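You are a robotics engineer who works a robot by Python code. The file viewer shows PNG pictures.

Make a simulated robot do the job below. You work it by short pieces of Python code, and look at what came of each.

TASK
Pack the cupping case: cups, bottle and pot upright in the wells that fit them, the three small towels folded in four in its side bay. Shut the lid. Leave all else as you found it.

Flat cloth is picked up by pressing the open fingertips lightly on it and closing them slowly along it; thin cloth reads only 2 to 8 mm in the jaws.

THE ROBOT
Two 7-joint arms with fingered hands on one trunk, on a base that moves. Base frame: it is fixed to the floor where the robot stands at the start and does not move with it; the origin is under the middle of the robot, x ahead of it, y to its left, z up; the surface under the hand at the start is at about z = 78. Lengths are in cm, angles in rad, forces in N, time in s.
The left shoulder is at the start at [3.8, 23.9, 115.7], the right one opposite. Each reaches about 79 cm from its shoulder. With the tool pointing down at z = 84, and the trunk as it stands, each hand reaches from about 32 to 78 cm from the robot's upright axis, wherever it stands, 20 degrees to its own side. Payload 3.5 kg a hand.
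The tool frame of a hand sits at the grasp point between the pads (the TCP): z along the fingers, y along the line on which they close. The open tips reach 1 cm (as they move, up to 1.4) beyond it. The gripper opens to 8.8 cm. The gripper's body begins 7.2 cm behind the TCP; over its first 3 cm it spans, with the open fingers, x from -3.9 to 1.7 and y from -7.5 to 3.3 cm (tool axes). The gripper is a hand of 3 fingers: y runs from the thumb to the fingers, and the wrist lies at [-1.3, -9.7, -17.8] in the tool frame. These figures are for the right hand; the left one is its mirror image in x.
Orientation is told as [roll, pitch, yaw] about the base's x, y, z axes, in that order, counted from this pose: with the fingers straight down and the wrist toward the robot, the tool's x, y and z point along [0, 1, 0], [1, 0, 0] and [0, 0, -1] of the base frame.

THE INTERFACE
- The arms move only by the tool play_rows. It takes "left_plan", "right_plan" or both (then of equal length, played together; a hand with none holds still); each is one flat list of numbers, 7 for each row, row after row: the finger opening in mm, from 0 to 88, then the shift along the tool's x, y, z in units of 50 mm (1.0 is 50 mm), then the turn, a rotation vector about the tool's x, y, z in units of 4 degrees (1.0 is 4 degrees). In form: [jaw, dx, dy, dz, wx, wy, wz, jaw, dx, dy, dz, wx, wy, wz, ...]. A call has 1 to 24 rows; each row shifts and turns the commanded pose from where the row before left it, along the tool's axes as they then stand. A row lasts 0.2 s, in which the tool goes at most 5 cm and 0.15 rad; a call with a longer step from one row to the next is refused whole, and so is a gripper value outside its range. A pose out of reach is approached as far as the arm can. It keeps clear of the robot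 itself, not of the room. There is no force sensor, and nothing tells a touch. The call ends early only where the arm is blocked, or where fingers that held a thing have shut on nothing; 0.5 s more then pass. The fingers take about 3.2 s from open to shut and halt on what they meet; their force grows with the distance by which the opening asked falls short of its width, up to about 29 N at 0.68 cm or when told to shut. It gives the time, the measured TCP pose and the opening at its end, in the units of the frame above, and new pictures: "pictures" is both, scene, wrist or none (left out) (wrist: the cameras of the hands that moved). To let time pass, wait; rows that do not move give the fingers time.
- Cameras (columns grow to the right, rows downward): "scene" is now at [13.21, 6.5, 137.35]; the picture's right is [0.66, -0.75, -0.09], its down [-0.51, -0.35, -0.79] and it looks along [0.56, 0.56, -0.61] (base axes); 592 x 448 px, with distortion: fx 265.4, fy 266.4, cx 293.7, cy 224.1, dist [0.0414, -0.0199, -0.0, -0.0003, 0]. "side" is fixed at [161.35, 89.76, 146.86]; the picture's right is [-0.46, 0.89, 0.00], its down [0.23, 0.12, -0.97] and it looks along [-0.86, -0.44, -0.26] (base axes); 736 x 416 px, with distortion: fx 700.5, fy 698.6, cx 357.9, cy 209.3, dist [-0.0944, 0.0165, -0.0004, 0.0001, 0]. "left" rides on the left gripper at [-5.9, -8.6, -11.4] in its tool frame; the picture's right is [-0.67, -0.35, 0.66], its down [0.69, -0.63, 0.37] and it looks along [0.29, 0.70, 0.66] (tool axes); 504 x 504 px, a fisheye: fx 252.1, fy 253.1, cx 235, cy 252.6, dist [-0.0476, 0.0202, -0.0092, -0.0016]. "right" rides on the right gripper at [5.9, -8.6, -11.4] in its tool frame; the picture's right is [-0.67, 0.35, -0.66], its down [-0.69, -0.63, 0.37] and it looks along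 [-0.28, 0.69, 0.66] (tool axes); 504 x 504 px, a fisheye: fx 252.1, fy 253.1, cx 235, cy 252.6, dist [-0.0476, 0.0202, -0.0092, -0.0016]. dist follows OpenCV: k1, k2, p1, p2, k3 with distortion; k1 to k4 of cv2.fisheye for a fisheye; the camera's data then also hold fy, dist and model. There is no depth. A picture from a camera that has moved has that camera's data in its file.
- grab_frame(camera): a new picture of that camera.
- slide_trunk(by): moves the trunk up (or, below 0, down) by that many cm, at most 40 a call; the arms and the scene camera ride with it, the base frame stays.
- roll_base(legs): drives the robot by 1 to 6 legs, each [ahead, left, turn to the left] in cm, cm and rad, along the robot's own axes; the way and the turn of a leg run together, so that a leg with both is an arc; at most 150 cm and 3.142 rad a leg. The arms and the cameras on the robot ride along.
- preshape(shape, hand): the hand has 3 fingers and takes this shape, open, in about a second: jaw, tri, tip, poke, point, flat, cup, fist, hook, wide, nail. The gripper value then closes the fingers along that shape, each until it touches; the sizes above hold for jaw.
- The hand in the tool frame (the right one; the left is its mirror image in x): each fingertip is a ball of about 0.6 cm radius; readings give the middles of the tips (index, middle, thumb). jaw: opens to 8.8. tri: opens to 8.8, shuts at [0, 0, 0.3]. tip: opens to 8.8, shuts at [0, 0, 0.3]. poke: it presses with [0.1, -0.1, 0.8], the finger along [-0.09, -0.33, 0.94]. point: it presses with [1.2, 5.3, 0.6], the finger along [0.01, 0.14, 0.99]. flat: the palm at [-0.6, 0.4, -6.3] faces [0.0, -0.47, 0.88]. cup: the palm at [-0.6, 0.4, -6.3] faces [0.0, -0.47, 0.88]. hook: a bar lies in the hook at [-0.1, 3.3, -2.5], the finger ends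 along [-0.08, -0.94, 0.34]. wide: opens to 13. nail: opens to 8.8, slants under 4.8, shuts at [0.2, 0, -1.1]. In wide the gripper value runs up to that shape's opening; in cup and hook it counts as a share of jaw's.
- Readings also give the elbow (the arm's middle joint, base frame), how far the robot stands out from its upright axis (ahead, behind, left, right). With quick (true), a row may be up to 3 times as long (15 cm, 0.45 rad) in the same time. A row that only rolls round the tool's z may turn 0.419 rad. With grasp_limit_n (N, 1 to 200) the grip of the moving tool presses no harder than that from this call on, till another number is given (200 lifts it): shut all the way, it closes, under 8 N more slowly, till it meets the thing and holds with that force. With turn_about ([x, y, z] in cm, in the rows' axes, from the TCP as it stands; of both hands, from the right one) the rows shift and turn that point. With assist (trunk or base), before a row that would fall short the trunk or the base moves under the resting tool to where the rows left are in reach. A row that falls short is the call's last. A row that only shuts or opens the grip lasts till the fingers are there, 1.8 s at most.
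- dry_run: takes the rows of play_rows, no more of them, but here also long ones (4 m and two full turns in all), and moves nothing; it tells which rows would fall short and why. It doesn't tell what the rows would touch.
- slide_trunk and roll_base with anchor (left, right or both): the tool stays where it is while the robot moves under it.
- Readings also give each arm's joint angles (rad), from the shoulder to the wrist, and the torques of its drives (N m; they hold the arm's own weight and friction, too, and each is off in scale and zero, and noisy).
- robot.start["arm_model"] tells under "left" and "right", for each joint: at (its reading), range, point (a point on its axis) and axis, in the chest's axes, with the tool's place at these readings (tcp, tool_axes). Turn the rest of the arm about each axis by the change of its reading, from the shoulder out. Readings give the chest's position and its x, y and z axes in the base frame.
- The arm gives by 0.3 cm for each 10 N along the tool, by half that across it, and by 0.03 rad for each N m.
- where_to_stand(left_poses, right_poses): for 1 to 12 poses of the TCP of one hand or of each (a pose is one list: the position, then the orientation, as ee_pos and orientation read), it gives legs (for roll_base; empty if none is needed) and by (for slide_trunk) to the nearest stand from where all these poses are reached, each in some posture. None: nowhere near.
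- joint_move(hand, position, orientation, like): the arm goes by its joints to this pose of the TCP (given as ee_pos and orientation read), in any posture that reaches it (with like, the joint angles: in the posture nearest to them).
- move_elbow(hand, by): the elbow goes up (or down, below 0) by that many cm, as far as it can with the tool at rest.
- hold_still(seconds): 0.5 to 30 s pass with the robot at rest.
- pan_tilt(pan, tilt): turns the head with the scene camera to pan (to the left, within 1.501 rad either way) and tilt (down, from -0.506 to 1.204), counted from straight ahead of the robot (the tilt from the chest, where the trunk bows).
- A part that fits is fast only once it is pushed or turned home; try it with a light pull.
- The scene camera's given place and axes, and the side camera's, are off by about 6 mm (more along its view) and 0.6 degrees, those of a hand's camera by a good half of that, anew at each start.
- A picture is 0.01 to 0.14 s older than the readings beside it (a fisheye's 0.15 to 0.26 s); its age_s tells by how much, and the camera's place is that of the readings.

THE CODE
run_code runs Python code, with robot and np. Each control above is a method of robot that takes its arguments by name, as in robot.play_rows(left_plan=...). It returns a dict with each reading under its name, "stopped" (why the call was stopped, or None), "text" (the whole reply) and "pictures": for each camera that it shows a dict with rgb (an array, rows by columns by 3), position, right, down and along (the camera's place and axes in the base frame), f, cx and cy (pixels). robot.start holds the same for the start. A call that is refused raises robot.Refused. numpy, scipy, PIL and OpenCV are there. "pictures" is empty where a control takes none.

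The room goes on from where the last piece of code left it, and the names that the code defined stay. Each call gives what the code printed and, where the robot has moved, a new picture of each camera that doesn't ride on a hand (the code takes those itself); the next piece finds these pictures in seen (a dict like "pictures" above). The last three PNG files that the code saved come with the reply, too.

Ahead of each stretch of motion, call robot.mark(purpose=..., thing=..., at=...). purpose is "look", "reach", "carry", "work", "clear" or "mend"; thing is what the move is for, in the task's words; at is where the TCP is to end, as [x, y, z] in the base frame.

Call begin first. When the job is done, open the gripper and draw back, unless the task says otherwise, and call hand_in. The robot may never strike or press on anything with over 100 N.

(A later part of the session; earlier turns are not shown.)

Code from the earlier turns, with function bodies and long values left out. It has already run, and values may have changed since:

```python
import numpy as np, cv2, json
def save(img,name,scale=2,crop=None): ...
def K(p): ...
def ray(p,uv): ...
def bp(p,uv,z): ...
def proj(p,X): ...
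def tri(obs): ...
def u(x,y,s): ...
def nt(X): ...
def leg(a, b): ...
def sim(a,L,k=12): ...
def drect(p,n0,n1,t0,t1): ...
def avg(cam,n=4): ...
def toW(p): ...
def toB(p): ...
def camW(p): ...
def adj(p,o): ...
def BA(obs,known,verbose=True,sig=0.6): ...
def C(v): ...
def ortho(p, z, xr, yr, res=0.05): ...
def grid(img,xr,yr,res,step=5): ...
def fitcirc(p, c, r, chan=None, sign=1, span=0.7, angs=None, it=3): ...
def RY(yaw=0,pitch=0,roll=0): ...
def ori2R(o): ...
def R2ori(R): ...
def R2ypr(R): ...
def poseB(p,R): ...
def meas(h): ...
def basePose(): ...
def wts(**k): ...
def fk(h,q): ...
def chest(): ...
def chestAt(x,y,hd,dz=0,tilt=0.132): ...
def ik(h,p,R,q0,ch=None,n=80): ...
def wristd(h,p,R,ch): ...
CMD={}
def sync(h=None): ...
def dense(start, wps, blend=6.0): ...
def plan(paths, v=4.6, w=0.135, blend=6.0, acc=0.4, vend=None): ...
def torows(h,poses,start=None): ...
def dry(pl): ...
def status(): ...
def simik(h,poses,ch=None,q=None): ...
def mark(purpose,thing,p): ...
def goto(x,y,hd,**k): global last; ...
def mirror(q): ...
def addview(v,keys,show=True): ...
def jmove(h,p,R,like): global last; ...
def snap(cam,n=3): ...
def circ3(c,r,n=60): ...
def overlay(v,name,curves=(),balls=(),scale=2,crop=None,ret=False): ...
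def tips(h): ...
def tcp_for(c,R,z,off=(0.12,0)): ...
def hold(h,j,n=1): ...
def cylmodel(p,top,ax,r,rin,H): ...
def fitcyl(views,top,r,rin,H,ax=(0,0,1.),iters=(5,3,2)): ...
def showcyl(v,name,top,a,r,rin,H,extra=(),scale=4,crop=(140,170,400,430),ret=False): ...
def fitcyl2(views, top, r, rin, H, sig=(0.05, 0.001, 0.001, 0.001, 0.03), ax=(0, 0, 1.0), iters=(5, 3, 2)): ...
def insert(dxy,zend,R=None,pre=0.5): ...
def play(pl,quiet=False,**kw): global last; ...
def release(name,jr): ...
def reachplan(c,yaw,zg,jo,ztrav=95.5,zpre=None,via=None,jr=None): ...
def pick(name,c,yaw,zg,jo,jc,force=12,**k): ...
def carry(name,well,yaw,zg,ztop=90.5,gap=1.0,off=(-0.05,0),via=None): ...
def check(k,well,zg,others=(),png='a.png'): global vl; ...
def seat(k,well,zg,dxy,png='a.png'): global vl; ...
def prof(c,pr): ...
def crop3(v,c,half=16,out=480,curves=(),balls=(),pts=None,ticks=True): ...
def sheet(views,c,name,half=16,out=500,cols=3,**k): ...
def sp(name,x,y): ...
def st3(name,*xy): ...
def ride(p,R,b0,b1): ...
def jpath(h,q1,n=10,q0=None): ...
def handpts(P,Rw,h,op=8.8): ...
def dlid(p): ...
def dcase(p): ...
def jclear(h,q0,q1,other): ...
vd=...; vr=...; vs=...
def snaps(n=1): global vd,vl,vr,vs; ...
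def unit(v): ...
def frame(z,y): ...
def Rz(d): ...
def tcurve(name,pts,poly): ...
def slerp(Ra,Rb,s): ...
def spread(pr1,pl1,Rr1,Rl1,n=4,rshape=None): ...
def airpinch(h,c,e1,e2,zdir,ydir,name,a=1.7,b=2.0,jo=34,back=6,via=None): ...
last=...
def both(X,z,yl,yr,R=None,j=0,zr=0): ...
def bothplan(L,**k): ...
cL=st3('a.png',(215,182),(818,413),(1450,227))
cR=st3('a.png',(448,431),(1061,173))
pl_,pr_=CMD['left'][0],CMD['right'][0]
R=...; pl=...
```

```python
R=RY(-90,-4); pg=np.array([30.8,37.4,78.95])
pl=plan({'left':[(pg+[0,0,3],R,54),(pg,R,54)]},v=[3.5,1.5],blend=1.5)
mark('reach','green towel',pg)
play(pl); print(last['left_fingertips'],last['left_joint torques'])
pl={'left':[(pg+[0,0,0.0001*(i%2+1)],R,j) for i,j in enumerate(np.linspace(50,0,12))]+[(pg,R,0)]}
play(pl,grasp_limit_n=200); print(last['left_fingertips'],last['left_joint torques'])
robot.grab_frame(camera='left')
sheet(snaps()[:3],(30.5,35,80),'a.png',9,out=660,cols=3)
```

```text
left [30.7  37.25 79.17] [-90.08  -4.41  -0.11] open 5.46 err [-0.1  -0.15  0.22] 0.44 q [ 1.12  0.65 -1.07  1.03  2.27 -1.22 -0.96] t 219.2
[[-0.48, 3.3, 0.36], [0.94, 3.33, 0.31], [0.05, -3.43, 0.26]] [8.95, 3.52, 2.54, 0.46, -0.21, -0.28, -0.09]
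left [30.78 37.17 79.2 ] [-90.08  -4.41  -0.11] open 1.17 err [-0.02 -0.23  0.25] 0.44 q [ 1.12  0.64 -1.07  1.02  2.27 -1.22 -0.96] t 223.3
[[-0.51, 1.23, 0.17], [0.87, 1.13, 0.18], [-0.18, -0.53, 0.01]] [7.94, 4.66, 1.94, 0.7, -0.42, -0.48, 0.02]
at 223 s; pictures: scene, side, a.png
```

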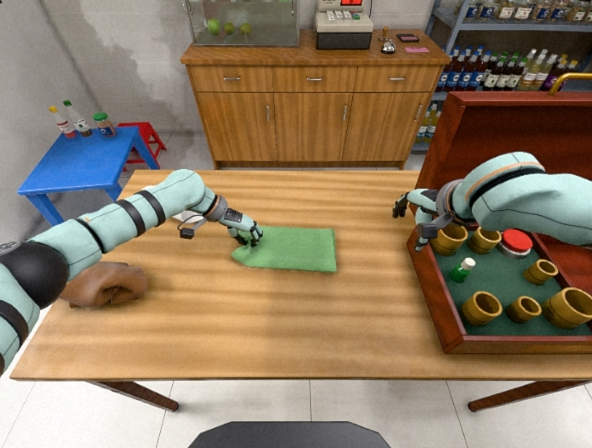

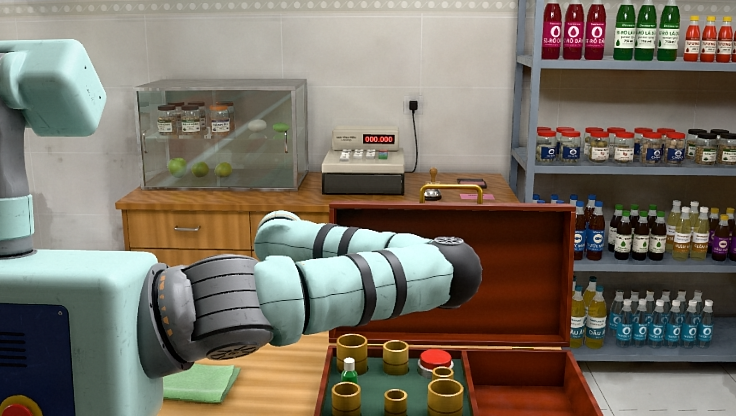

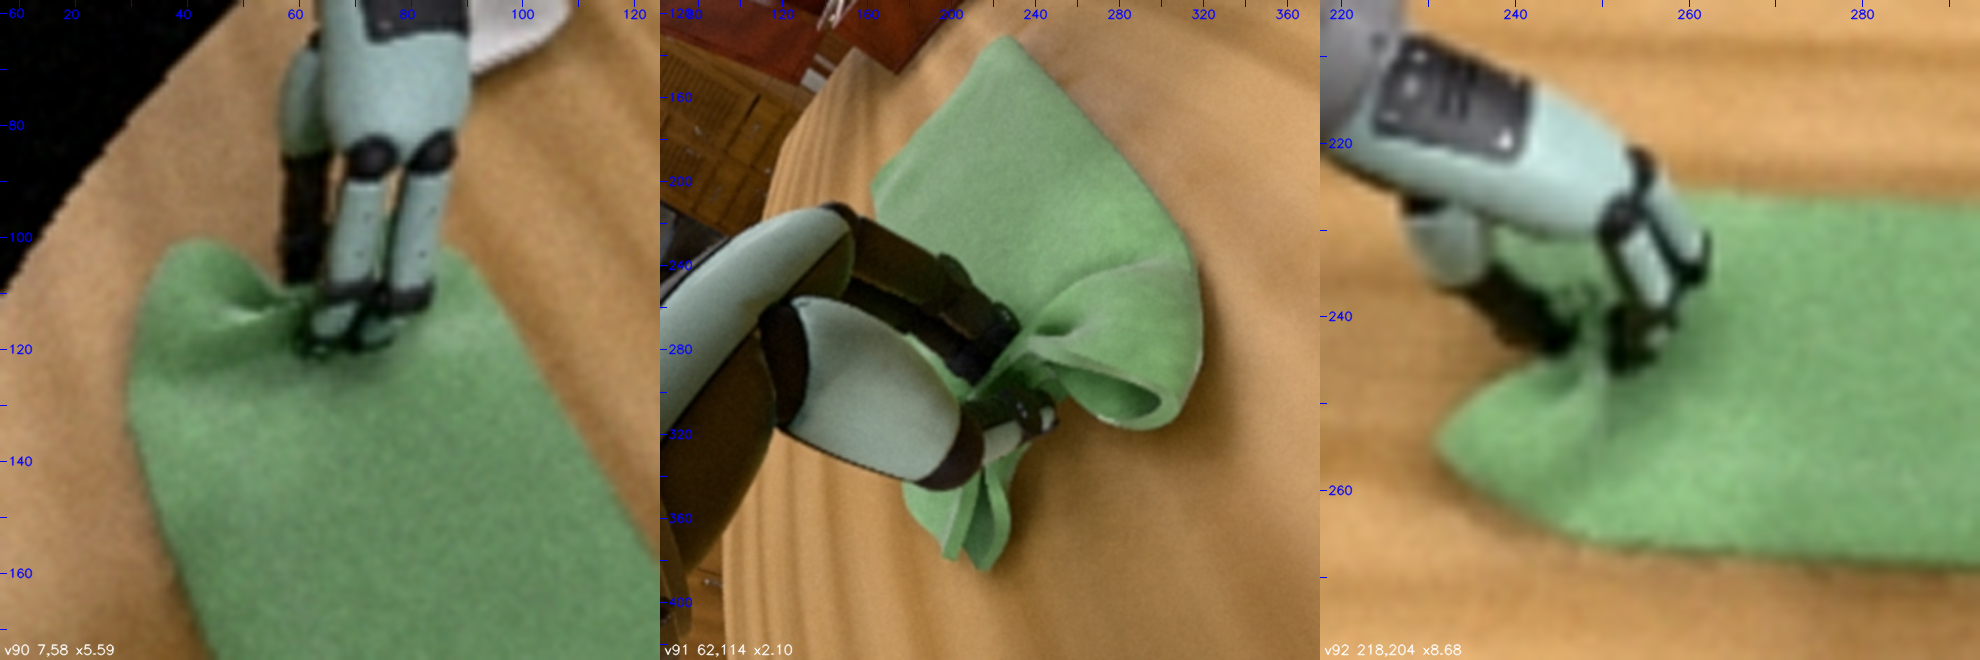

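```python
print(bp(C(vs),[(336.5,271.5),(332.5,228.5)],78.7))
mark('work','green towel',[29.7,21,81.5])
pl=plan({'left':[((30.7,35,84.5),R,0),((30.3,28.5,86.7),R,0)]},v=2.5,blend=4)
play(pl); robot.grab_frame(camera='left')
sheet(snaps(),(30,26,81),'a.png',13,out=700,cols=2)
```

```text
[[22.87 15.02 78.7 ]
 [36.25 14.79 78.7 ]]
left [30.21 28.31 86.63] [-90.08  -3.9   -0.17] open 0.9 err [-0.09 -0.19 -0.07] 0.22 q [ 1.28  0.59 -1.12  1.18  2.18 -1.18 -0.65] t 225.2
at 225 s; pictures: scene, side, a.png
```

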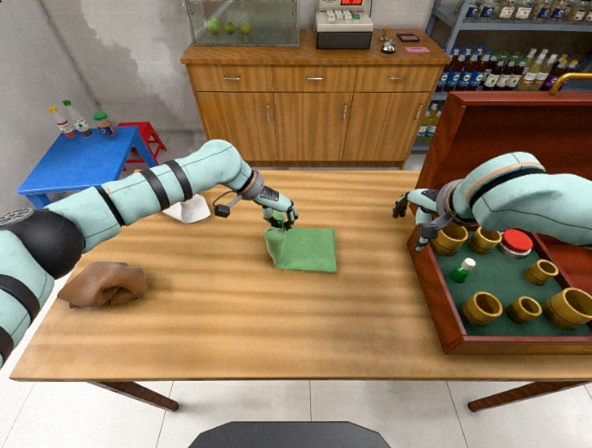

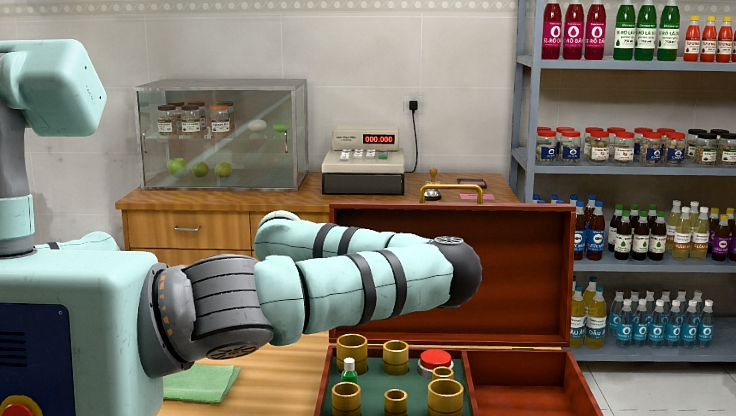

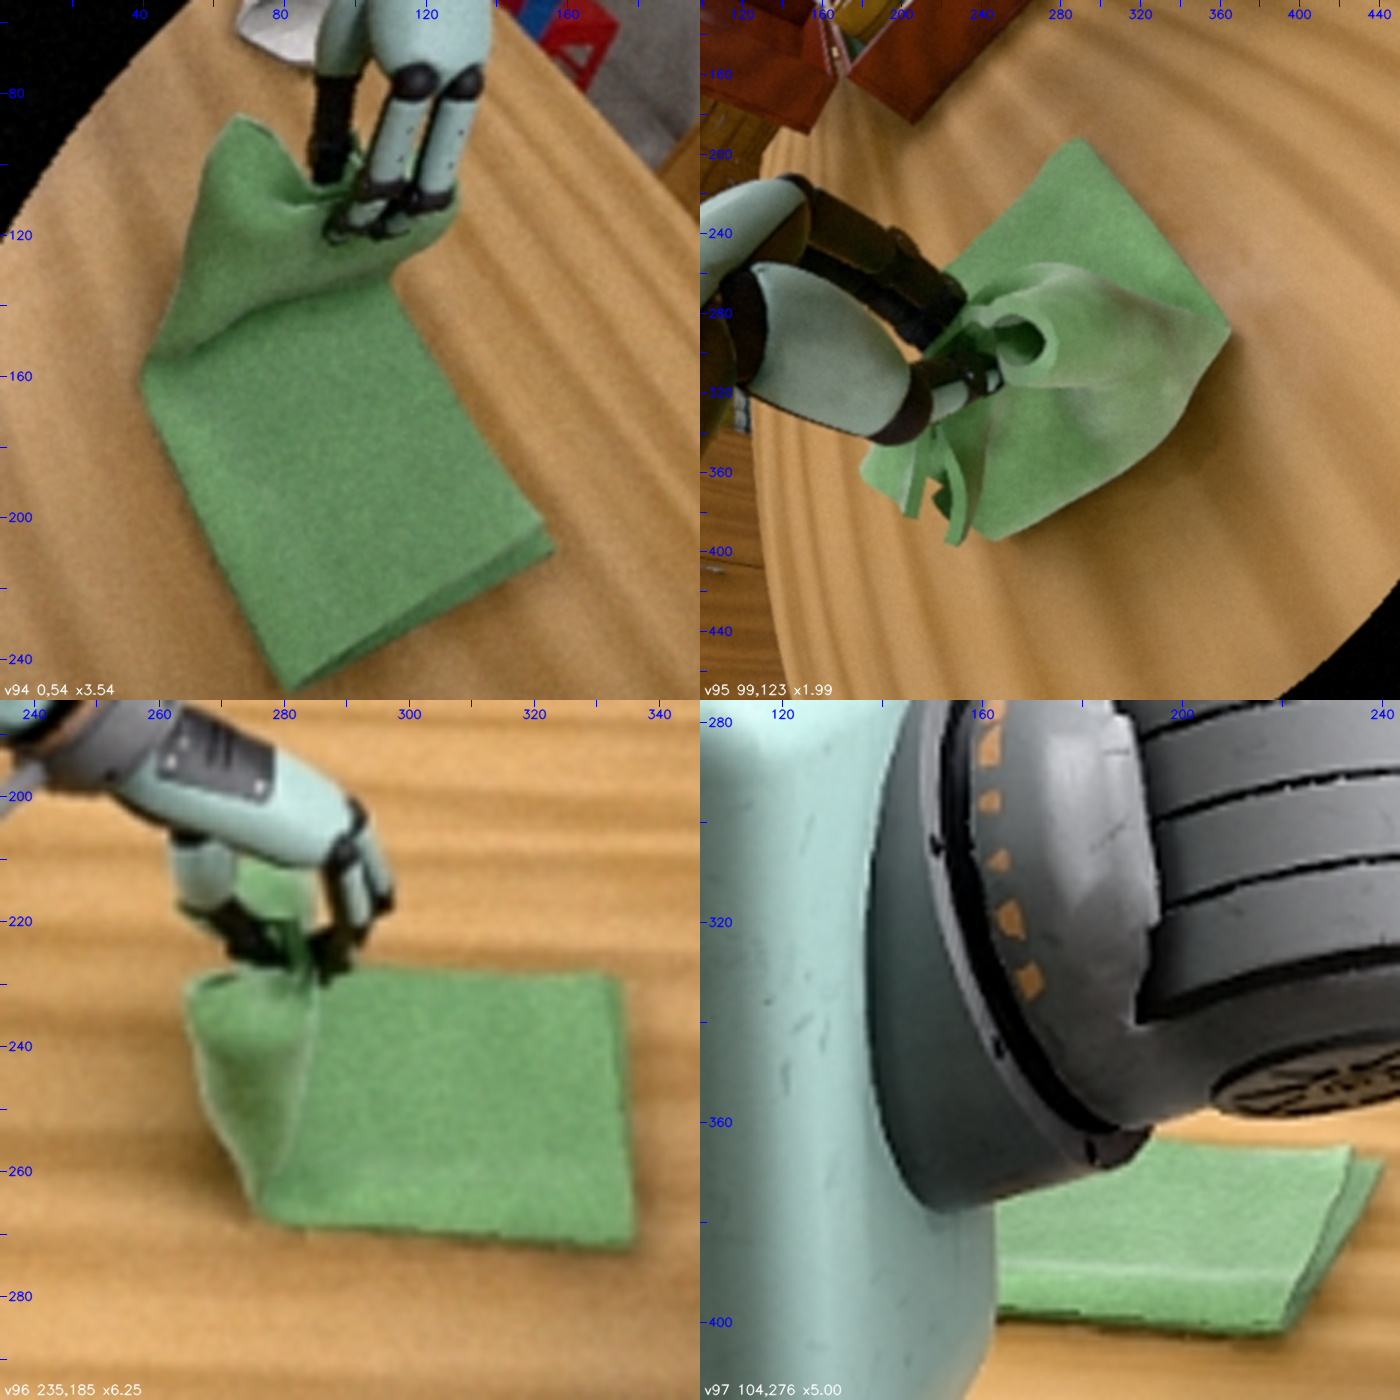

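```python
for pt_ in (30,22,14,5):
    R2=RY(-88,pt_)
    pl=plan({'left':[((30,23.5,85.5),slerp(R,R2,0.6),0),((29.6,20.3,81.6),R2,0)]},v=2.5,blend=3)
    if 'every row' in dry(pl)['text']: break
print(pt_); play(pl); robot.grab_frame(camera='left')
sheet(snaps(),(30,22,81),'a.png',11,out=700,cols=2)
```

```text
dry: 10 rows every row is in reach
left fingertips at the last pose, as now bent (base frame): [[67.4, 8.4, 80.7], [66.3, 7.8, 80.9], [67.8, 7.1, 81.7]]
30
left [29.57 19.98 81.5 ] [-88.02  30.02  -0.11] open 0.55 err [-0.03 -0.32 -0.1 ] 0.11 q [ 1.55 -0.14 -1.32  0.23  2.   -1.48 -0.47] t 227.8
at 228 s; pictures: scene, side, a.png
```

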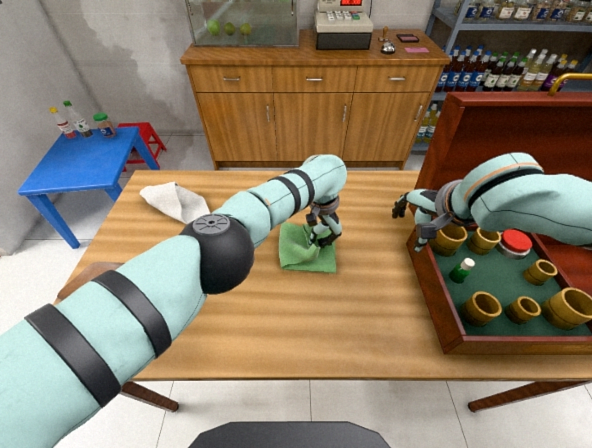

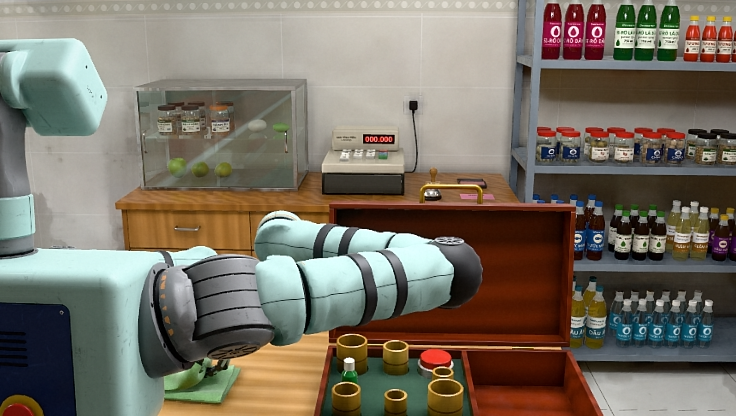

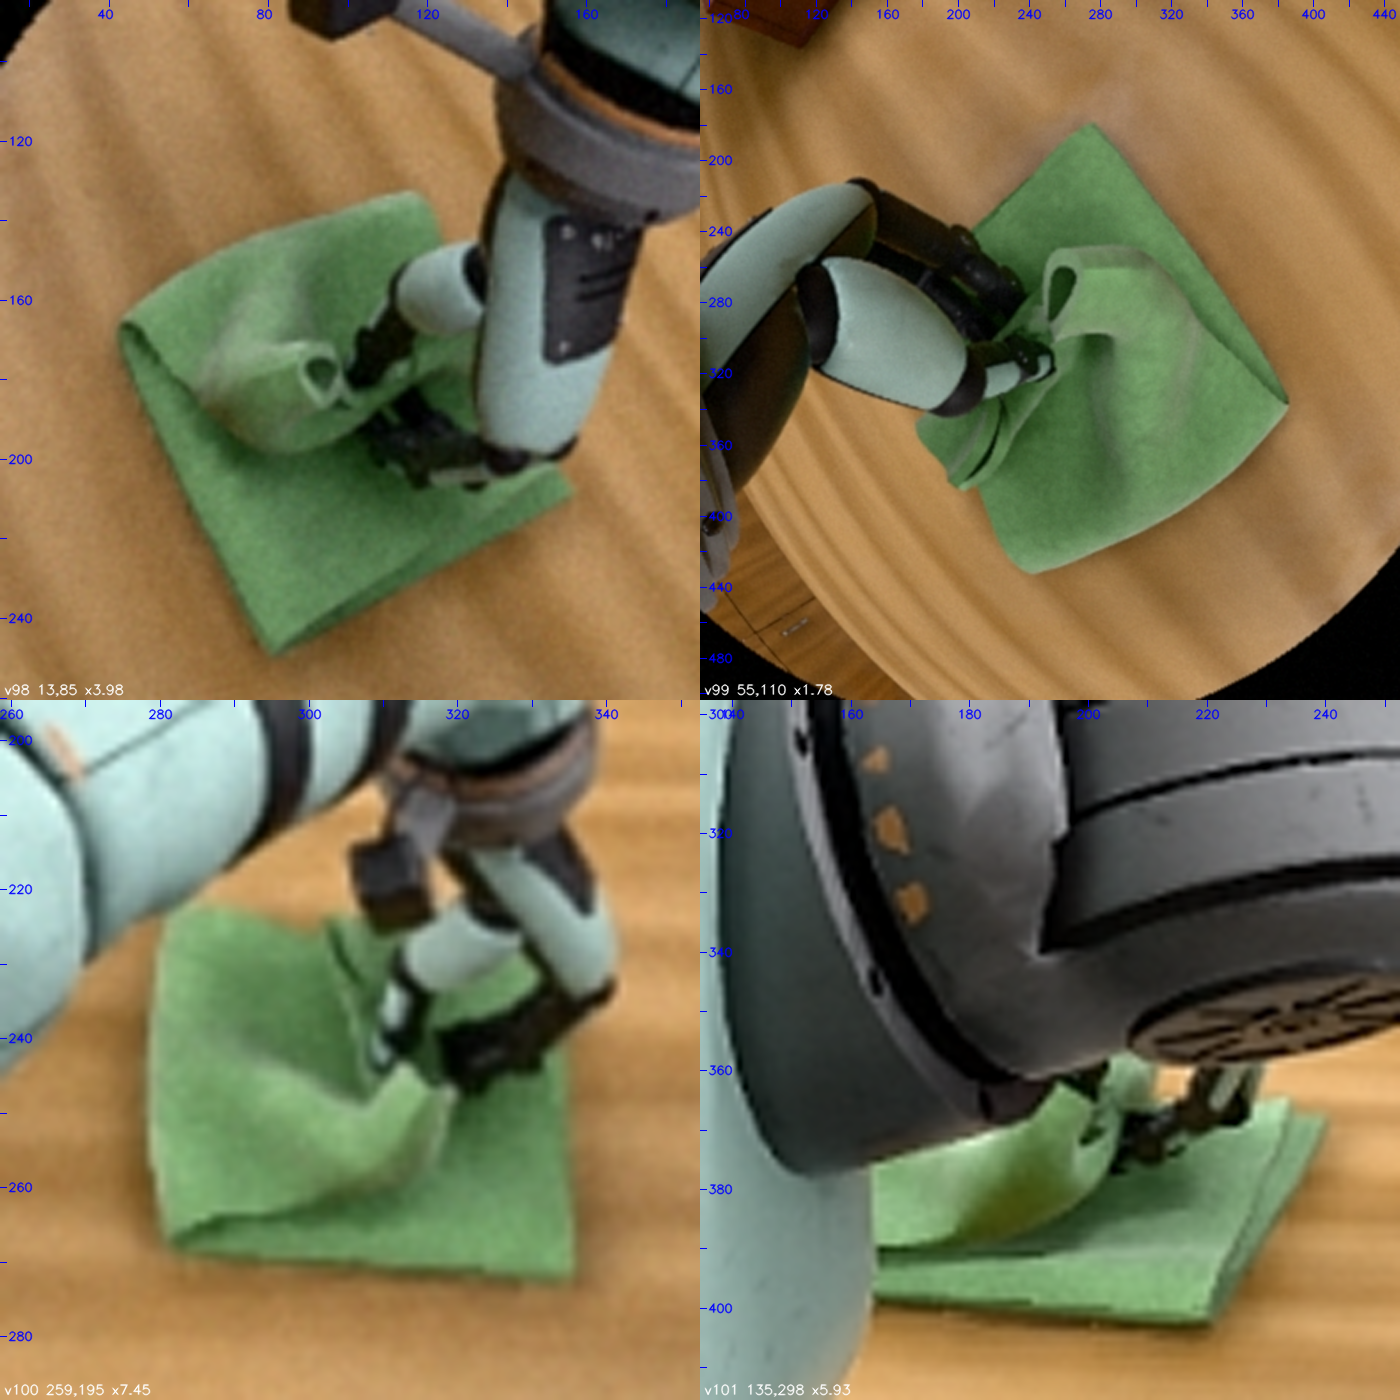

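```python
R3=RY(-88,20); R4=RY(-88,0)
pl=plan({'left':[((29.5,19.6,81.5),RY(-88,26),0),((29.5,19.3,81.7),R3,30),((29.3,13.2,81.4),RY(-88,-3),36),((28,13,87),RY(-80,-5),40),((24,32,96),RY(-30),45)]},v=[1.5,4.7,1.8,3.5,4.6],blend=[0,0,1.5,5,5])
if 'every row' in dry(pl)['text']:
    mark('clear','green towel',[24,32,96]); play(pl); robot.grab_frame(camera='left')
    sheet(snaps(),(30,22,79),'a.png',11,out=700,cols=2)
```

```text
dry: 26 rows every row is in reach
left fingertips at the last pose, as now bent (base frame): [[76.4, -0.2, 95.6], [76.3, -1.7, 95.7], [78.0, -0.8, 95.7]]
left [23.9  31.81 95.9 ] [-29.69   0.    -0.11] open 4.41 err [-0.1  -0.19 -0.1 ] 0.33 q [ 1.7   0.97 -1.56  2.02  1.31 -1.08  1.43] t 234.0
at 234 s; pictures: scene, side, a.png
```

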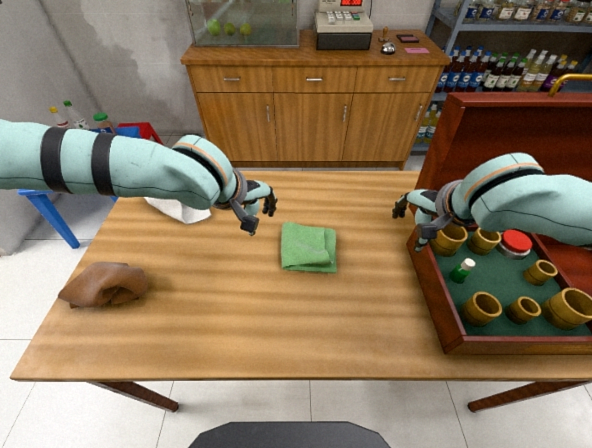

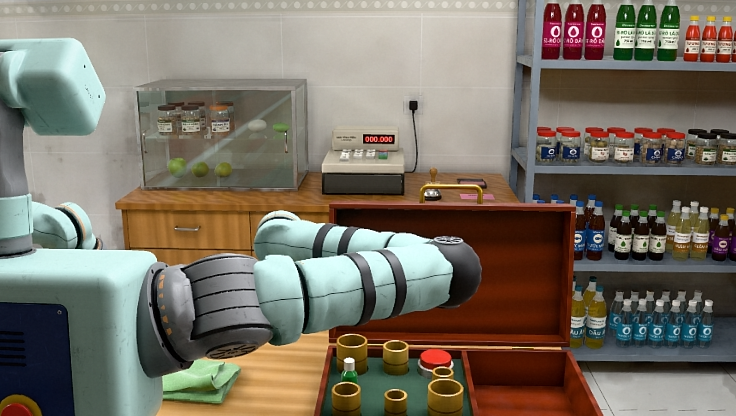

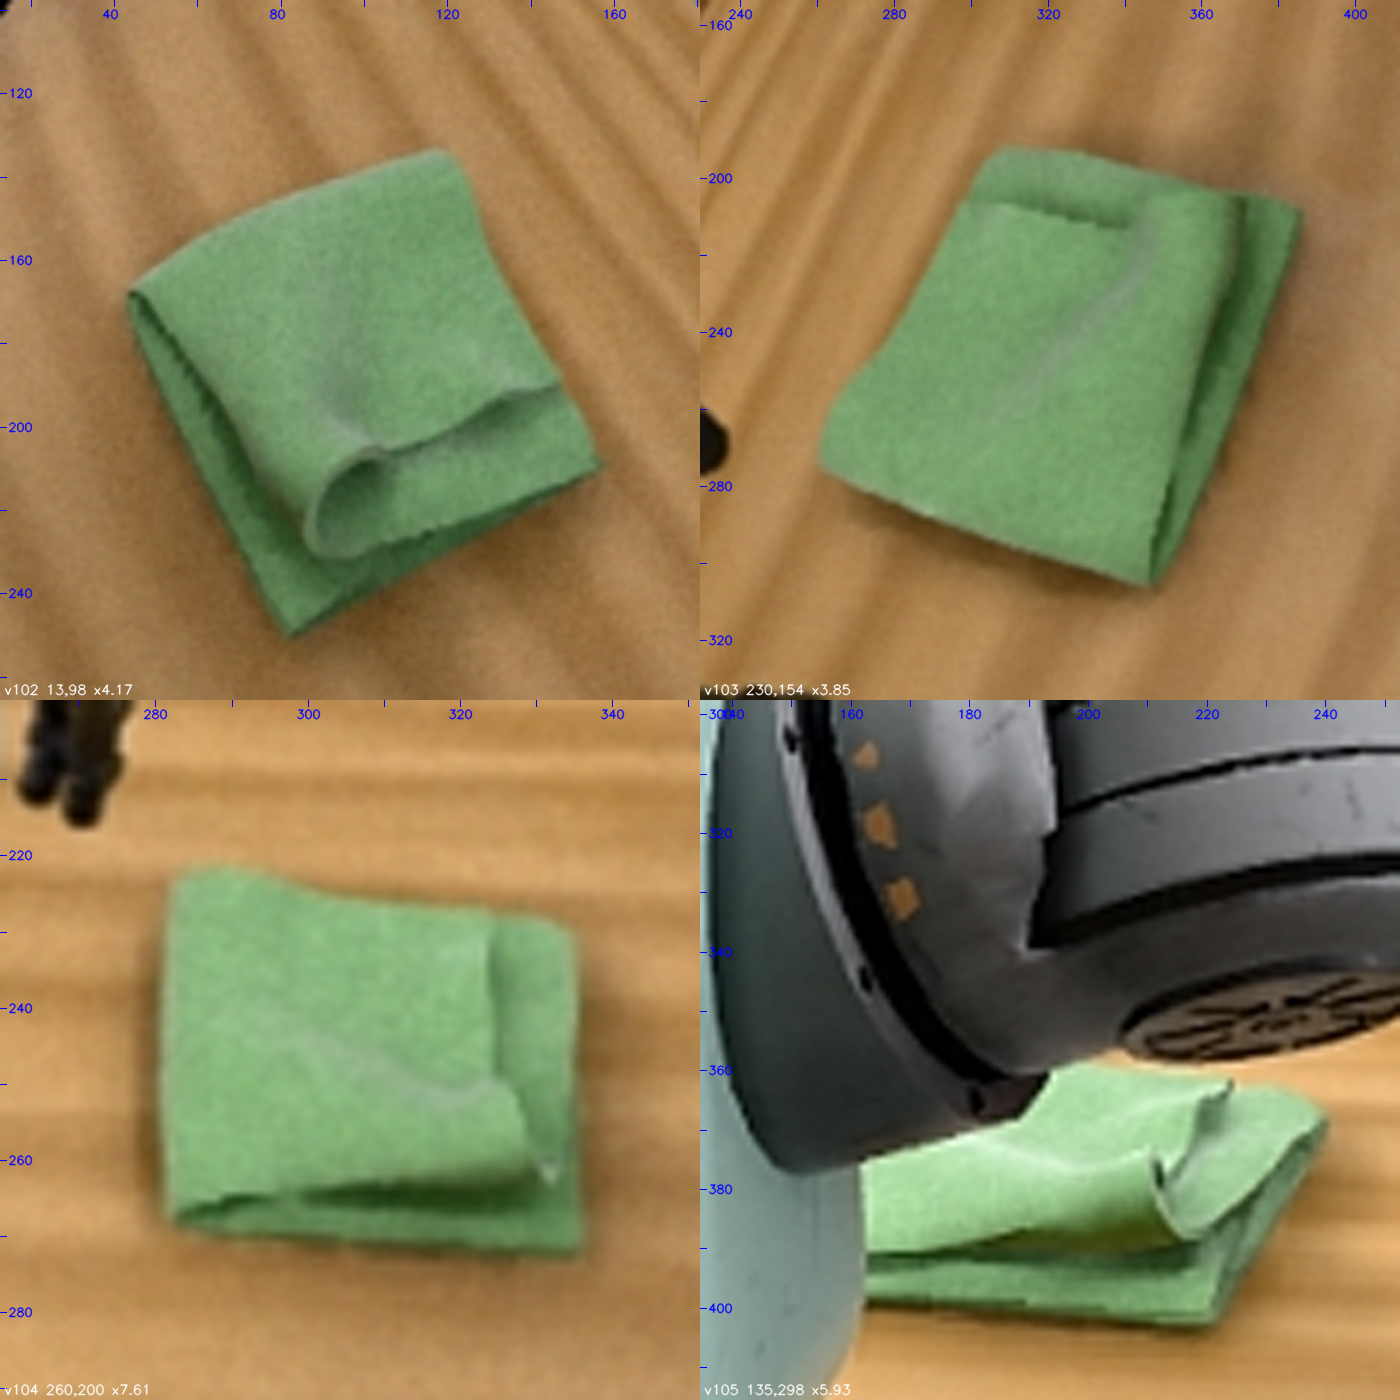

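```python
print('fold near',end=' '); st3('a.png',(130,293),(1155,583),(170,1215))
print('fold far',end=' '); st3('a.png',(445,150),(820,460),(180,875))
print('near right',end=' '); st3('a.png',(290,636),(1302,212),(583,1251),(1218,1322))
print('far right',end=' '); st3('a.png',(600,463),(578,935),(1326,1112))
print('top corner',end=' '); st3('a.png',(560,383),(975,202),(490,918),(1230,1082))
print('loop',end=' '); st3('a.png',(375,448),(1160,198),(497,1085),(1155,1152))
tcurve('a.png',[(200,242),(280,203),(360,172)],[(820,465),(900,500),(1000,540),(1150,585)])
pb=C('v3'); 
for q in [(170,278),(398,420),(280,800),(340,465),(150,345),(222,770)]:
    print(q,bp(pb,u(*q,2),86.2),bp(pb,u(*q,2),78.6))
print(bp(C('p2'),[u(944,544,2.5),u(1125,529,2.5),u(1283,772,2.5),u(1036,790,2.5)],86.2),bp(C('p2'),[u(1096,574,2.5)],78.6))
```

```text
fold near [23.9  28.16 78.68] [0.14, 0.25, 0.17]
fold far [37.22 28.29 80.05] [0.24, 0.27, 0.05]
near right [22.94 15.01 78.38] [0.1, 0.17, 0.1, 0.12]
far right [35.46 14.19 79.15] [0.17, 0.12, 0.08]
top corner [35.09 17.3  80.25] [0.26, 0.34, 0.11, 0.07]
loop [26.58 17.56 82.28] [0.29, 0.36, 0.34, 0.05]
(200, 242) [26.93 28.48 79.33] [0.02, 0.02] [1054.  556.]
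(280, 203) [30.22 28.61 79.66] [0.01, 0.01] [966. 526.]
(360, 172) [33.63 28.57 80.  ] [0.01, 0.01] [883. 493.]
(170, 278) [ 31.22 -29.92  86.2 ] [ 38.45 -26.8   78.6 ]
(398, 420) [ 32.44 -49.59  86.2 ] [ 40.04 -52.44  78.6 ]
(280, 800) [  6.24 -49.85  86.2 ] [  5.9  -52.77  78.6 ]
(340, 465) [ 26.21 -46.98  86.2 ] [ 31.92 -49.03  78.6 ]
(150, 345) [ 25.78 -32.4   86.2 ] [ 31.36 -30.03  78.6 ]
(222, 770) [  6.75 -46.52  86.2 ] [  6.55 -48.43  78.6 ]
[[ 30.96 -30.67  86.2 ]
 [ 31.39 -49.19  86.2 ]
 [  6.29 -49.25  86.2 ]
 [  6.41 -30.25  86.2 ]] [ 31.77 -49.68  78.6 ]
at 234 s; pictures: none, as the robot has not moved
```

```python
RG=RY(90,10); pg=np.array([30.3,27.3,79.6])
pl=plan({'right':[((27,16,92),RY(55,3),50),(pg+[0,0,5],RG,44),(pg,RG,44)],'left':[((24,42,96),RY(-25),45),((27,50,95),RY(-20),45),((27,50.1,95),RY(-20),45)]},v=[4.6,4.6,1.8],blend=[6,2.5,2],w=0.148)
q,e,mm,el=simik('right',pl['right']); print(q,e,mm,el)
tst=dense((pg,RG,0),[((28,24,98),RY(75),0),((23,5,105),RY(20),0),((15,-39.7,105),RY(0),0),((12,-39.7,92),RY(0),0),((24,-39.7,81),RY(0),0)])
print(simik('right',[(tst[1][i],tst[2](tst[0][i]).as_matrix()) for i in range(0,501,15)],q=q))
if 'every row' in dry(pl)['text']:
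    mark('reach','green towel',pg); play(pl); print(last['right_fingertips'])
    def slowclose(h,j0,step=4.5):
        p,R=CMD[h]; return play({h:[(p+[0,0,0.0001*(i%2+1)],R,j) for i,j in enumerate(np.arange(j0-step,0,-step))]+[(p,R,0)]},grasp_limit_n=200)
    slowclose('right',44); print(last['right_fingertips'])
    robot.grab_frame(camera='left'); sheet(snaps()[:3],(30,24,79),'a.png',10,out=660,cols=3)
```

```text
[ 1.26  0.28 -1.06  0.86  1.85 -1.31 -0.53] 0.03724264268139077 [1.66 0.68 1.51 0.3  0.97 1.45 1.58] [  9.77   2.88 104.08]
(array([ 0.57,  1.38, -0.79,  0.85,  2.36, -0.75, -0.56]), np.float64(0.04900375489488541), array([1.24, 0.43, 0.32, 0.34, 0.02, 1.5 , 1.85]), array([ -8.84, -26.38, 109.62]))
dry: 14 rows every row is in reach
left fingertips at the last pose, as now bent (base frame): [[79.0, -18.3, 94.5], [79.0, -19.7, 94.5], [84.7, -18.5, 94.6]]
right fingertips at the last pose, as now bent (base frame): [[71.6, -2.7, 78.5], [70.2, -3.3, 78.6], [67.9, 4.6, 80.1]]
right [30.37 27.45 79.62] [89.89 10.43 -0.11] open 4.41 err [0.07 0.15 0.02] 0.45 q [ 1.25  0.29 -1.04  0.9   1.83 -1.32 -0.51] t 237.8
left [26.91 49.94 94.95] [-19.88  -0.11   0.11] open 4.41 err [-0.09 -0.16 -0.05] 0.2 q [ 1.58  1.4  -1.59  2.    1.37 -0.85  1.07] t 237.8
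[[0.45, 2.78, 0.29], [-0.89, 2.83, 0.31], [0.02, -2.89, 0.15]]
right [30.31 27.49 79.78] [90.01 10.2  -0.11] open 1.05 err [0.01 0.19 0.18] 0.23 q [ 1.25  0.29 -1.04  0.9   1.83 -1.33 -0.5 ] t 240.2
[[0.5, 1.12, 0.27], [-0.88, 1.11, 0.32], [0.23, -0.76, -0.07]]
at 240 s; pictures: scene, side, a.png
```

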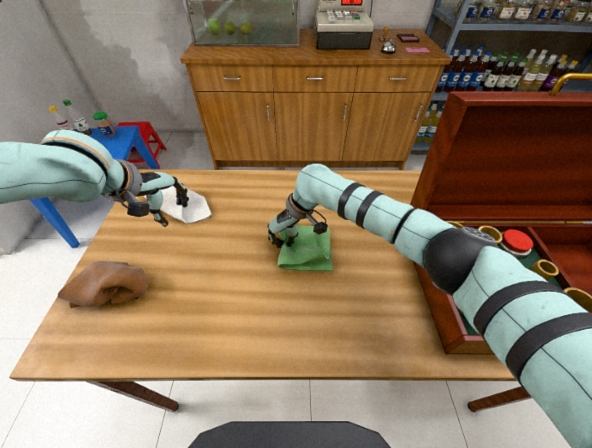

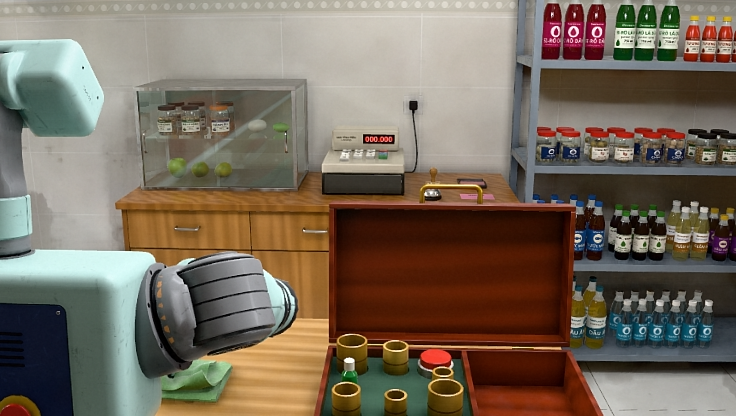

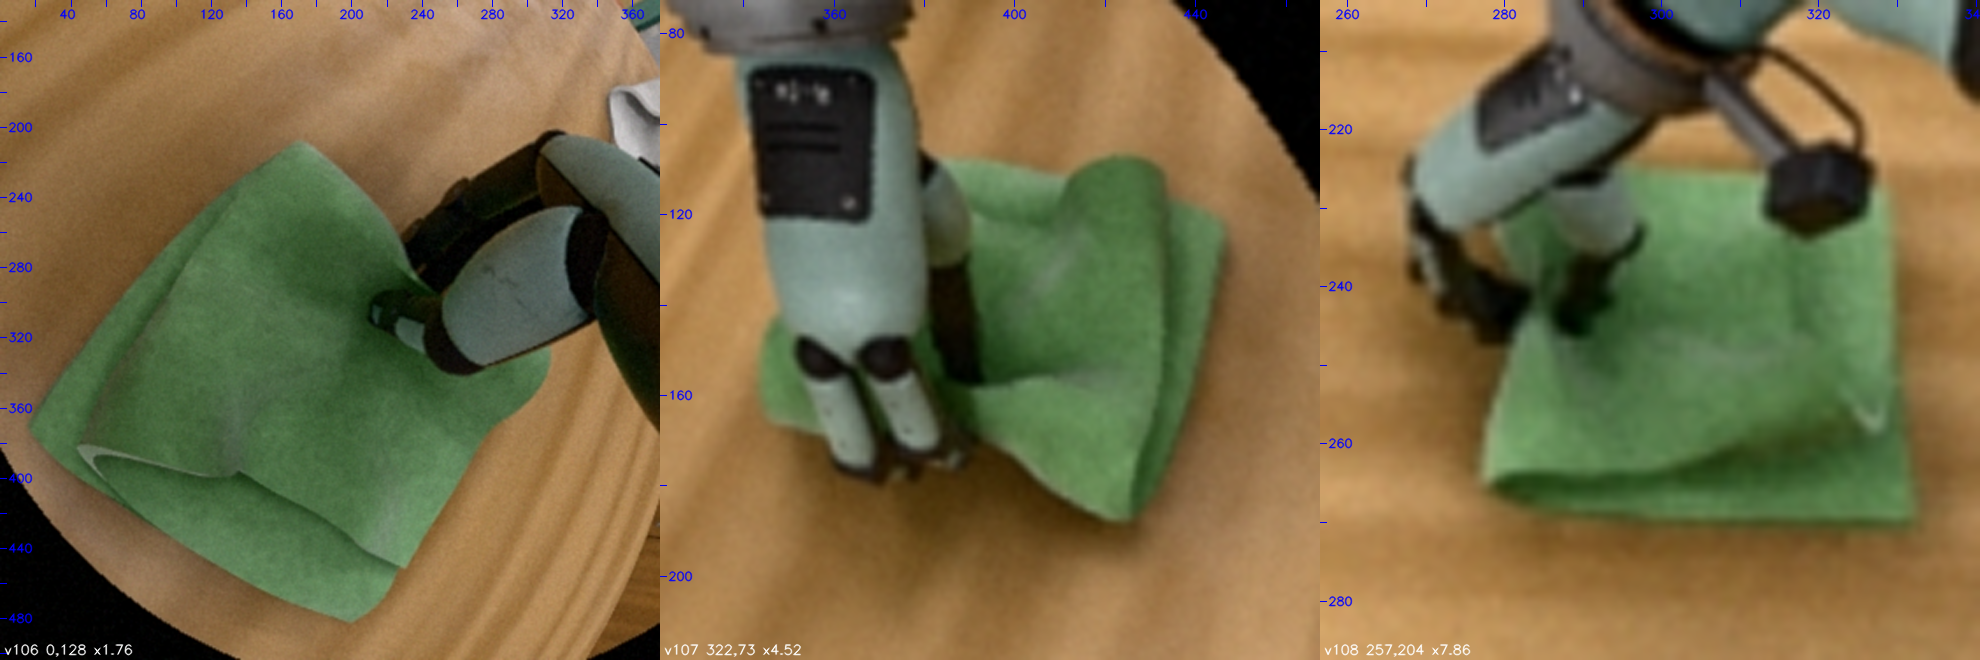

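```python
YB=-39.7
wps=[((29,24,92),RY(85,3),0),((24,10,104.5),RY(35),0),((19,-25,105),RY(0),0),((14,YB,104),RY(0),0),((12,YB,95),RY(0),0)]
pl=plan({'right':wps+[((14,YB,89),RY(0),0),((24.5,YB,80.8),RY(0),0)]},v=3.8,blend=6,w=0.14); r_=dry(pl); print(simik('right',pl['right']))
if 'every row' in r_['text']:
    pl=plan({'right':wps},v=[3,4.2,4.2,3.5,3],blend=6,w=0.14)
    mark('carry','green towel',[24.5,YB,80.8]); play(pl)
    robot.grab_frame(camera='left'); s4=snaps(); sheet([vr,vs,vd],(14,YB,88),'a.png',14,out=660,cols=3)
```

```text
dry: 33 rows every row is in reach
right fingertips at the last pose, as now bent (base frame): [[47.1, 63.5, 80.6], [46.4, 64.8, 80.6], [48.5, 64.5, 80.9]]
(array([ 0.68,  1.34, -0.94,  0.74,  2.48, -0.76, -0.65]), np.float64(0.047842633462536796), array([1.23, 0.43, 0.25, 0.39, 0.02, 1.47, 2.08]), array([ -6.87, -25.35, 109.21]))
right [ 12.1  -39.81  95.07] [ 0.23  0.11 -0.11] open 0.55 err [ 0.1  -0.11  0.07] 0.28 q [ 1.05  2.05 -1.61  1.45  2.89 -0.63 -0.79] t 247.0
at 248 s; pictures: scene, side, a.png
```

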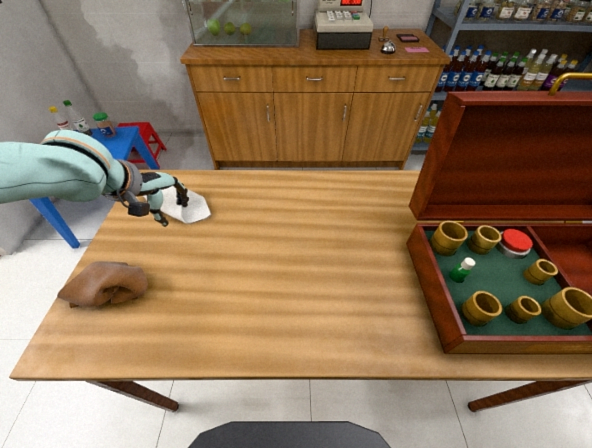

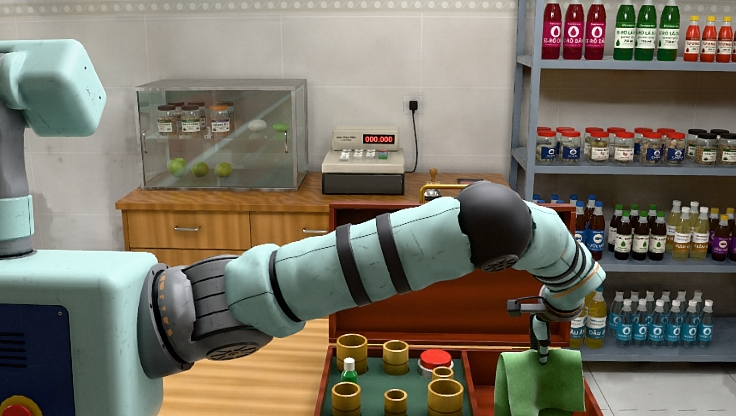

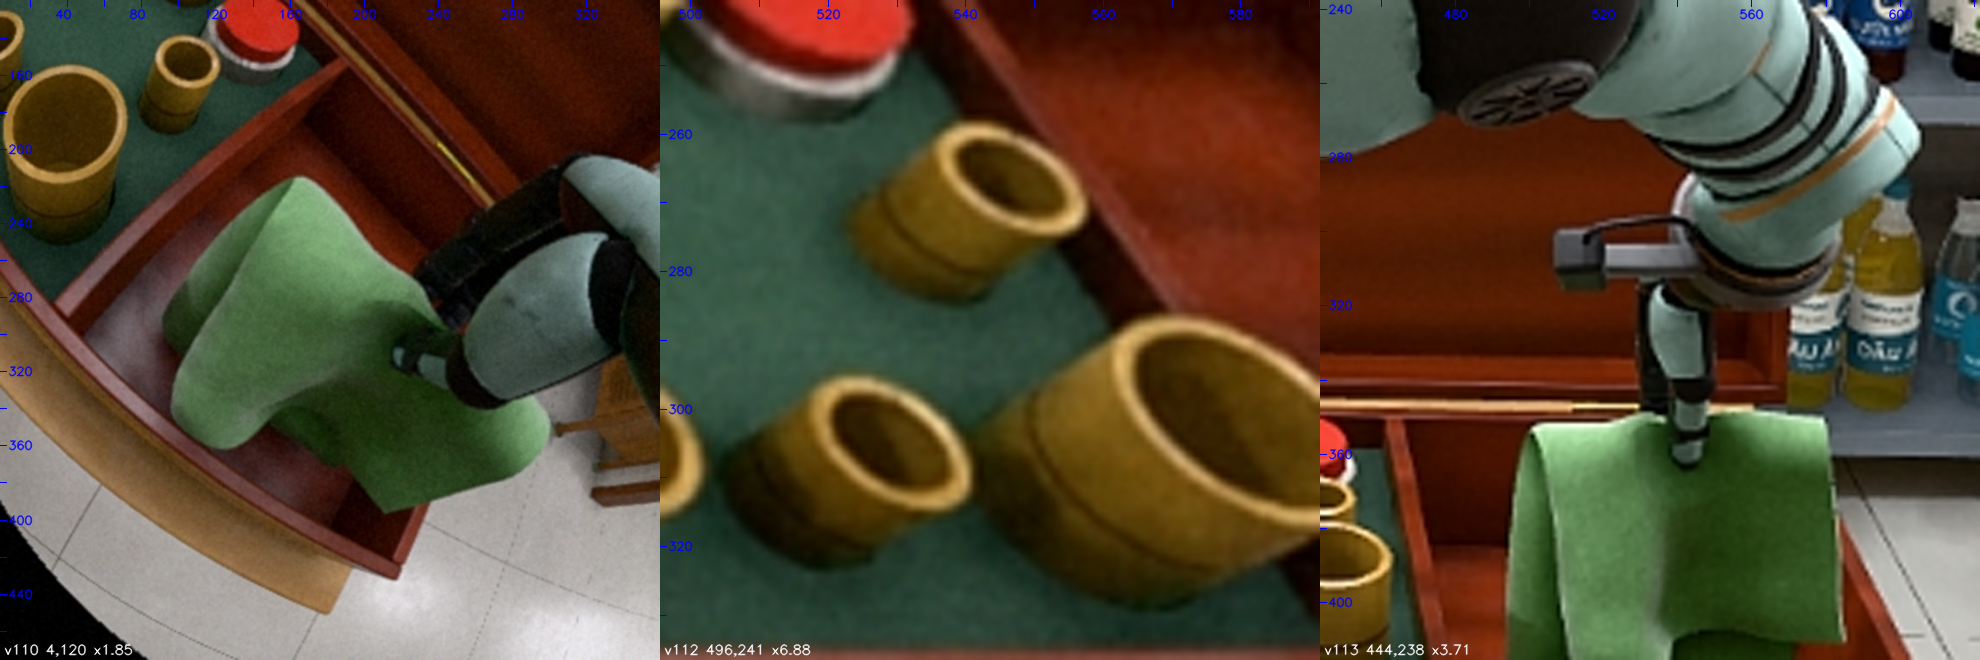

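```python
pl=plan({'right':[((13.5,YB,90),RY(0),0),((25,YB,81.0),RY(0,5),0)]},v=2.2,blend=2)
if 'every row' in dry(pl)['text']:
    play(pl); robot.grab_frame(camera='left'); s4=snaps(); sheet([vr,vd],(19,YB,81),'a.png',13,out=800,cols=2)
```

```text
dry: 10 rows right hand would fall short: row 3, 4, 5, 6, 7, 8, 9 (row 3: joint 3, 5 at its end (1 is at the shoulder); short by 1.7 cm and 0.0 rad; another posture of the arm reaches the last pose; with assist the robot looks for a place from which the rows are in reach)
right fingertips at the last pose, as now bent (base frame): [[46.8, 63.5, 80.7], [46.1, 64.8, 80.7], [47.9, 64.8, 81.0]]
at 249 s; pictures: scene, side
```

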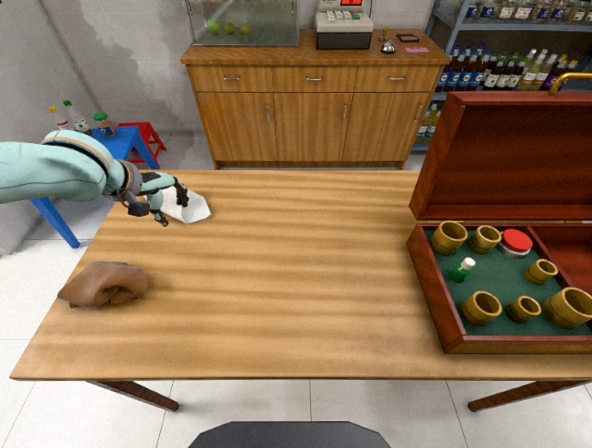

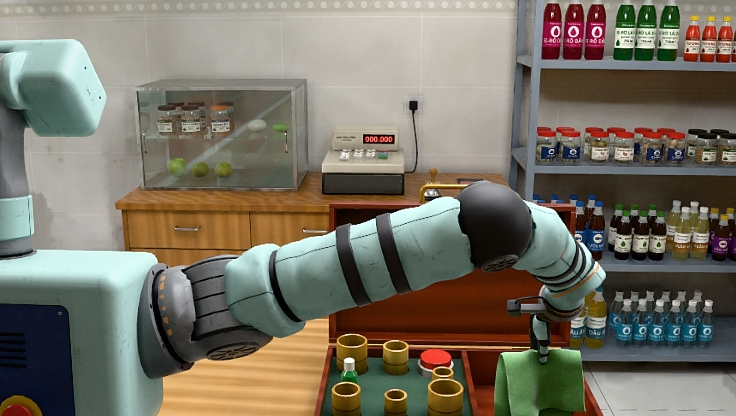

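```python
for a,b in ((RY(-3,0,-5),RY(-2,3,-3)),(RY(-6,0,-8),RY(-3,3,-5)),(RY(-8,5,-10),RY(-4,5,-6))):
    pl=plan({'right':[((14,YB,90),a,0),((25,YB,81.0),b,0)]},v=2.2,blend=2)
    if 'every row' in dry(pl)['text']:
        play(pl); robot.grab_frame(camera='left'); s4=snaps(); sheet([vr,vd],(19,YB,81),'a.png',13,out=800,cols=2); break
```

```text
dry: 10 rows every row is in reach
right fingertips at the last pose, as now bent (base frame): [[46.8, 63.6, 80.7], [46.0, 64.9, 80.8], [47.9, 64.7, 81.0]]
right [ 25.03 -39.8   81.25] [-2.12  2.92 -2.92] open 0.55 err [ 0.03 -0.1   0.25] 0.17 q [ 0.86  1.38 -1.3   0.78  2.56 -0.67 -0.59] t 251.4
at 251 s; pictures: scene, side, a.png
```

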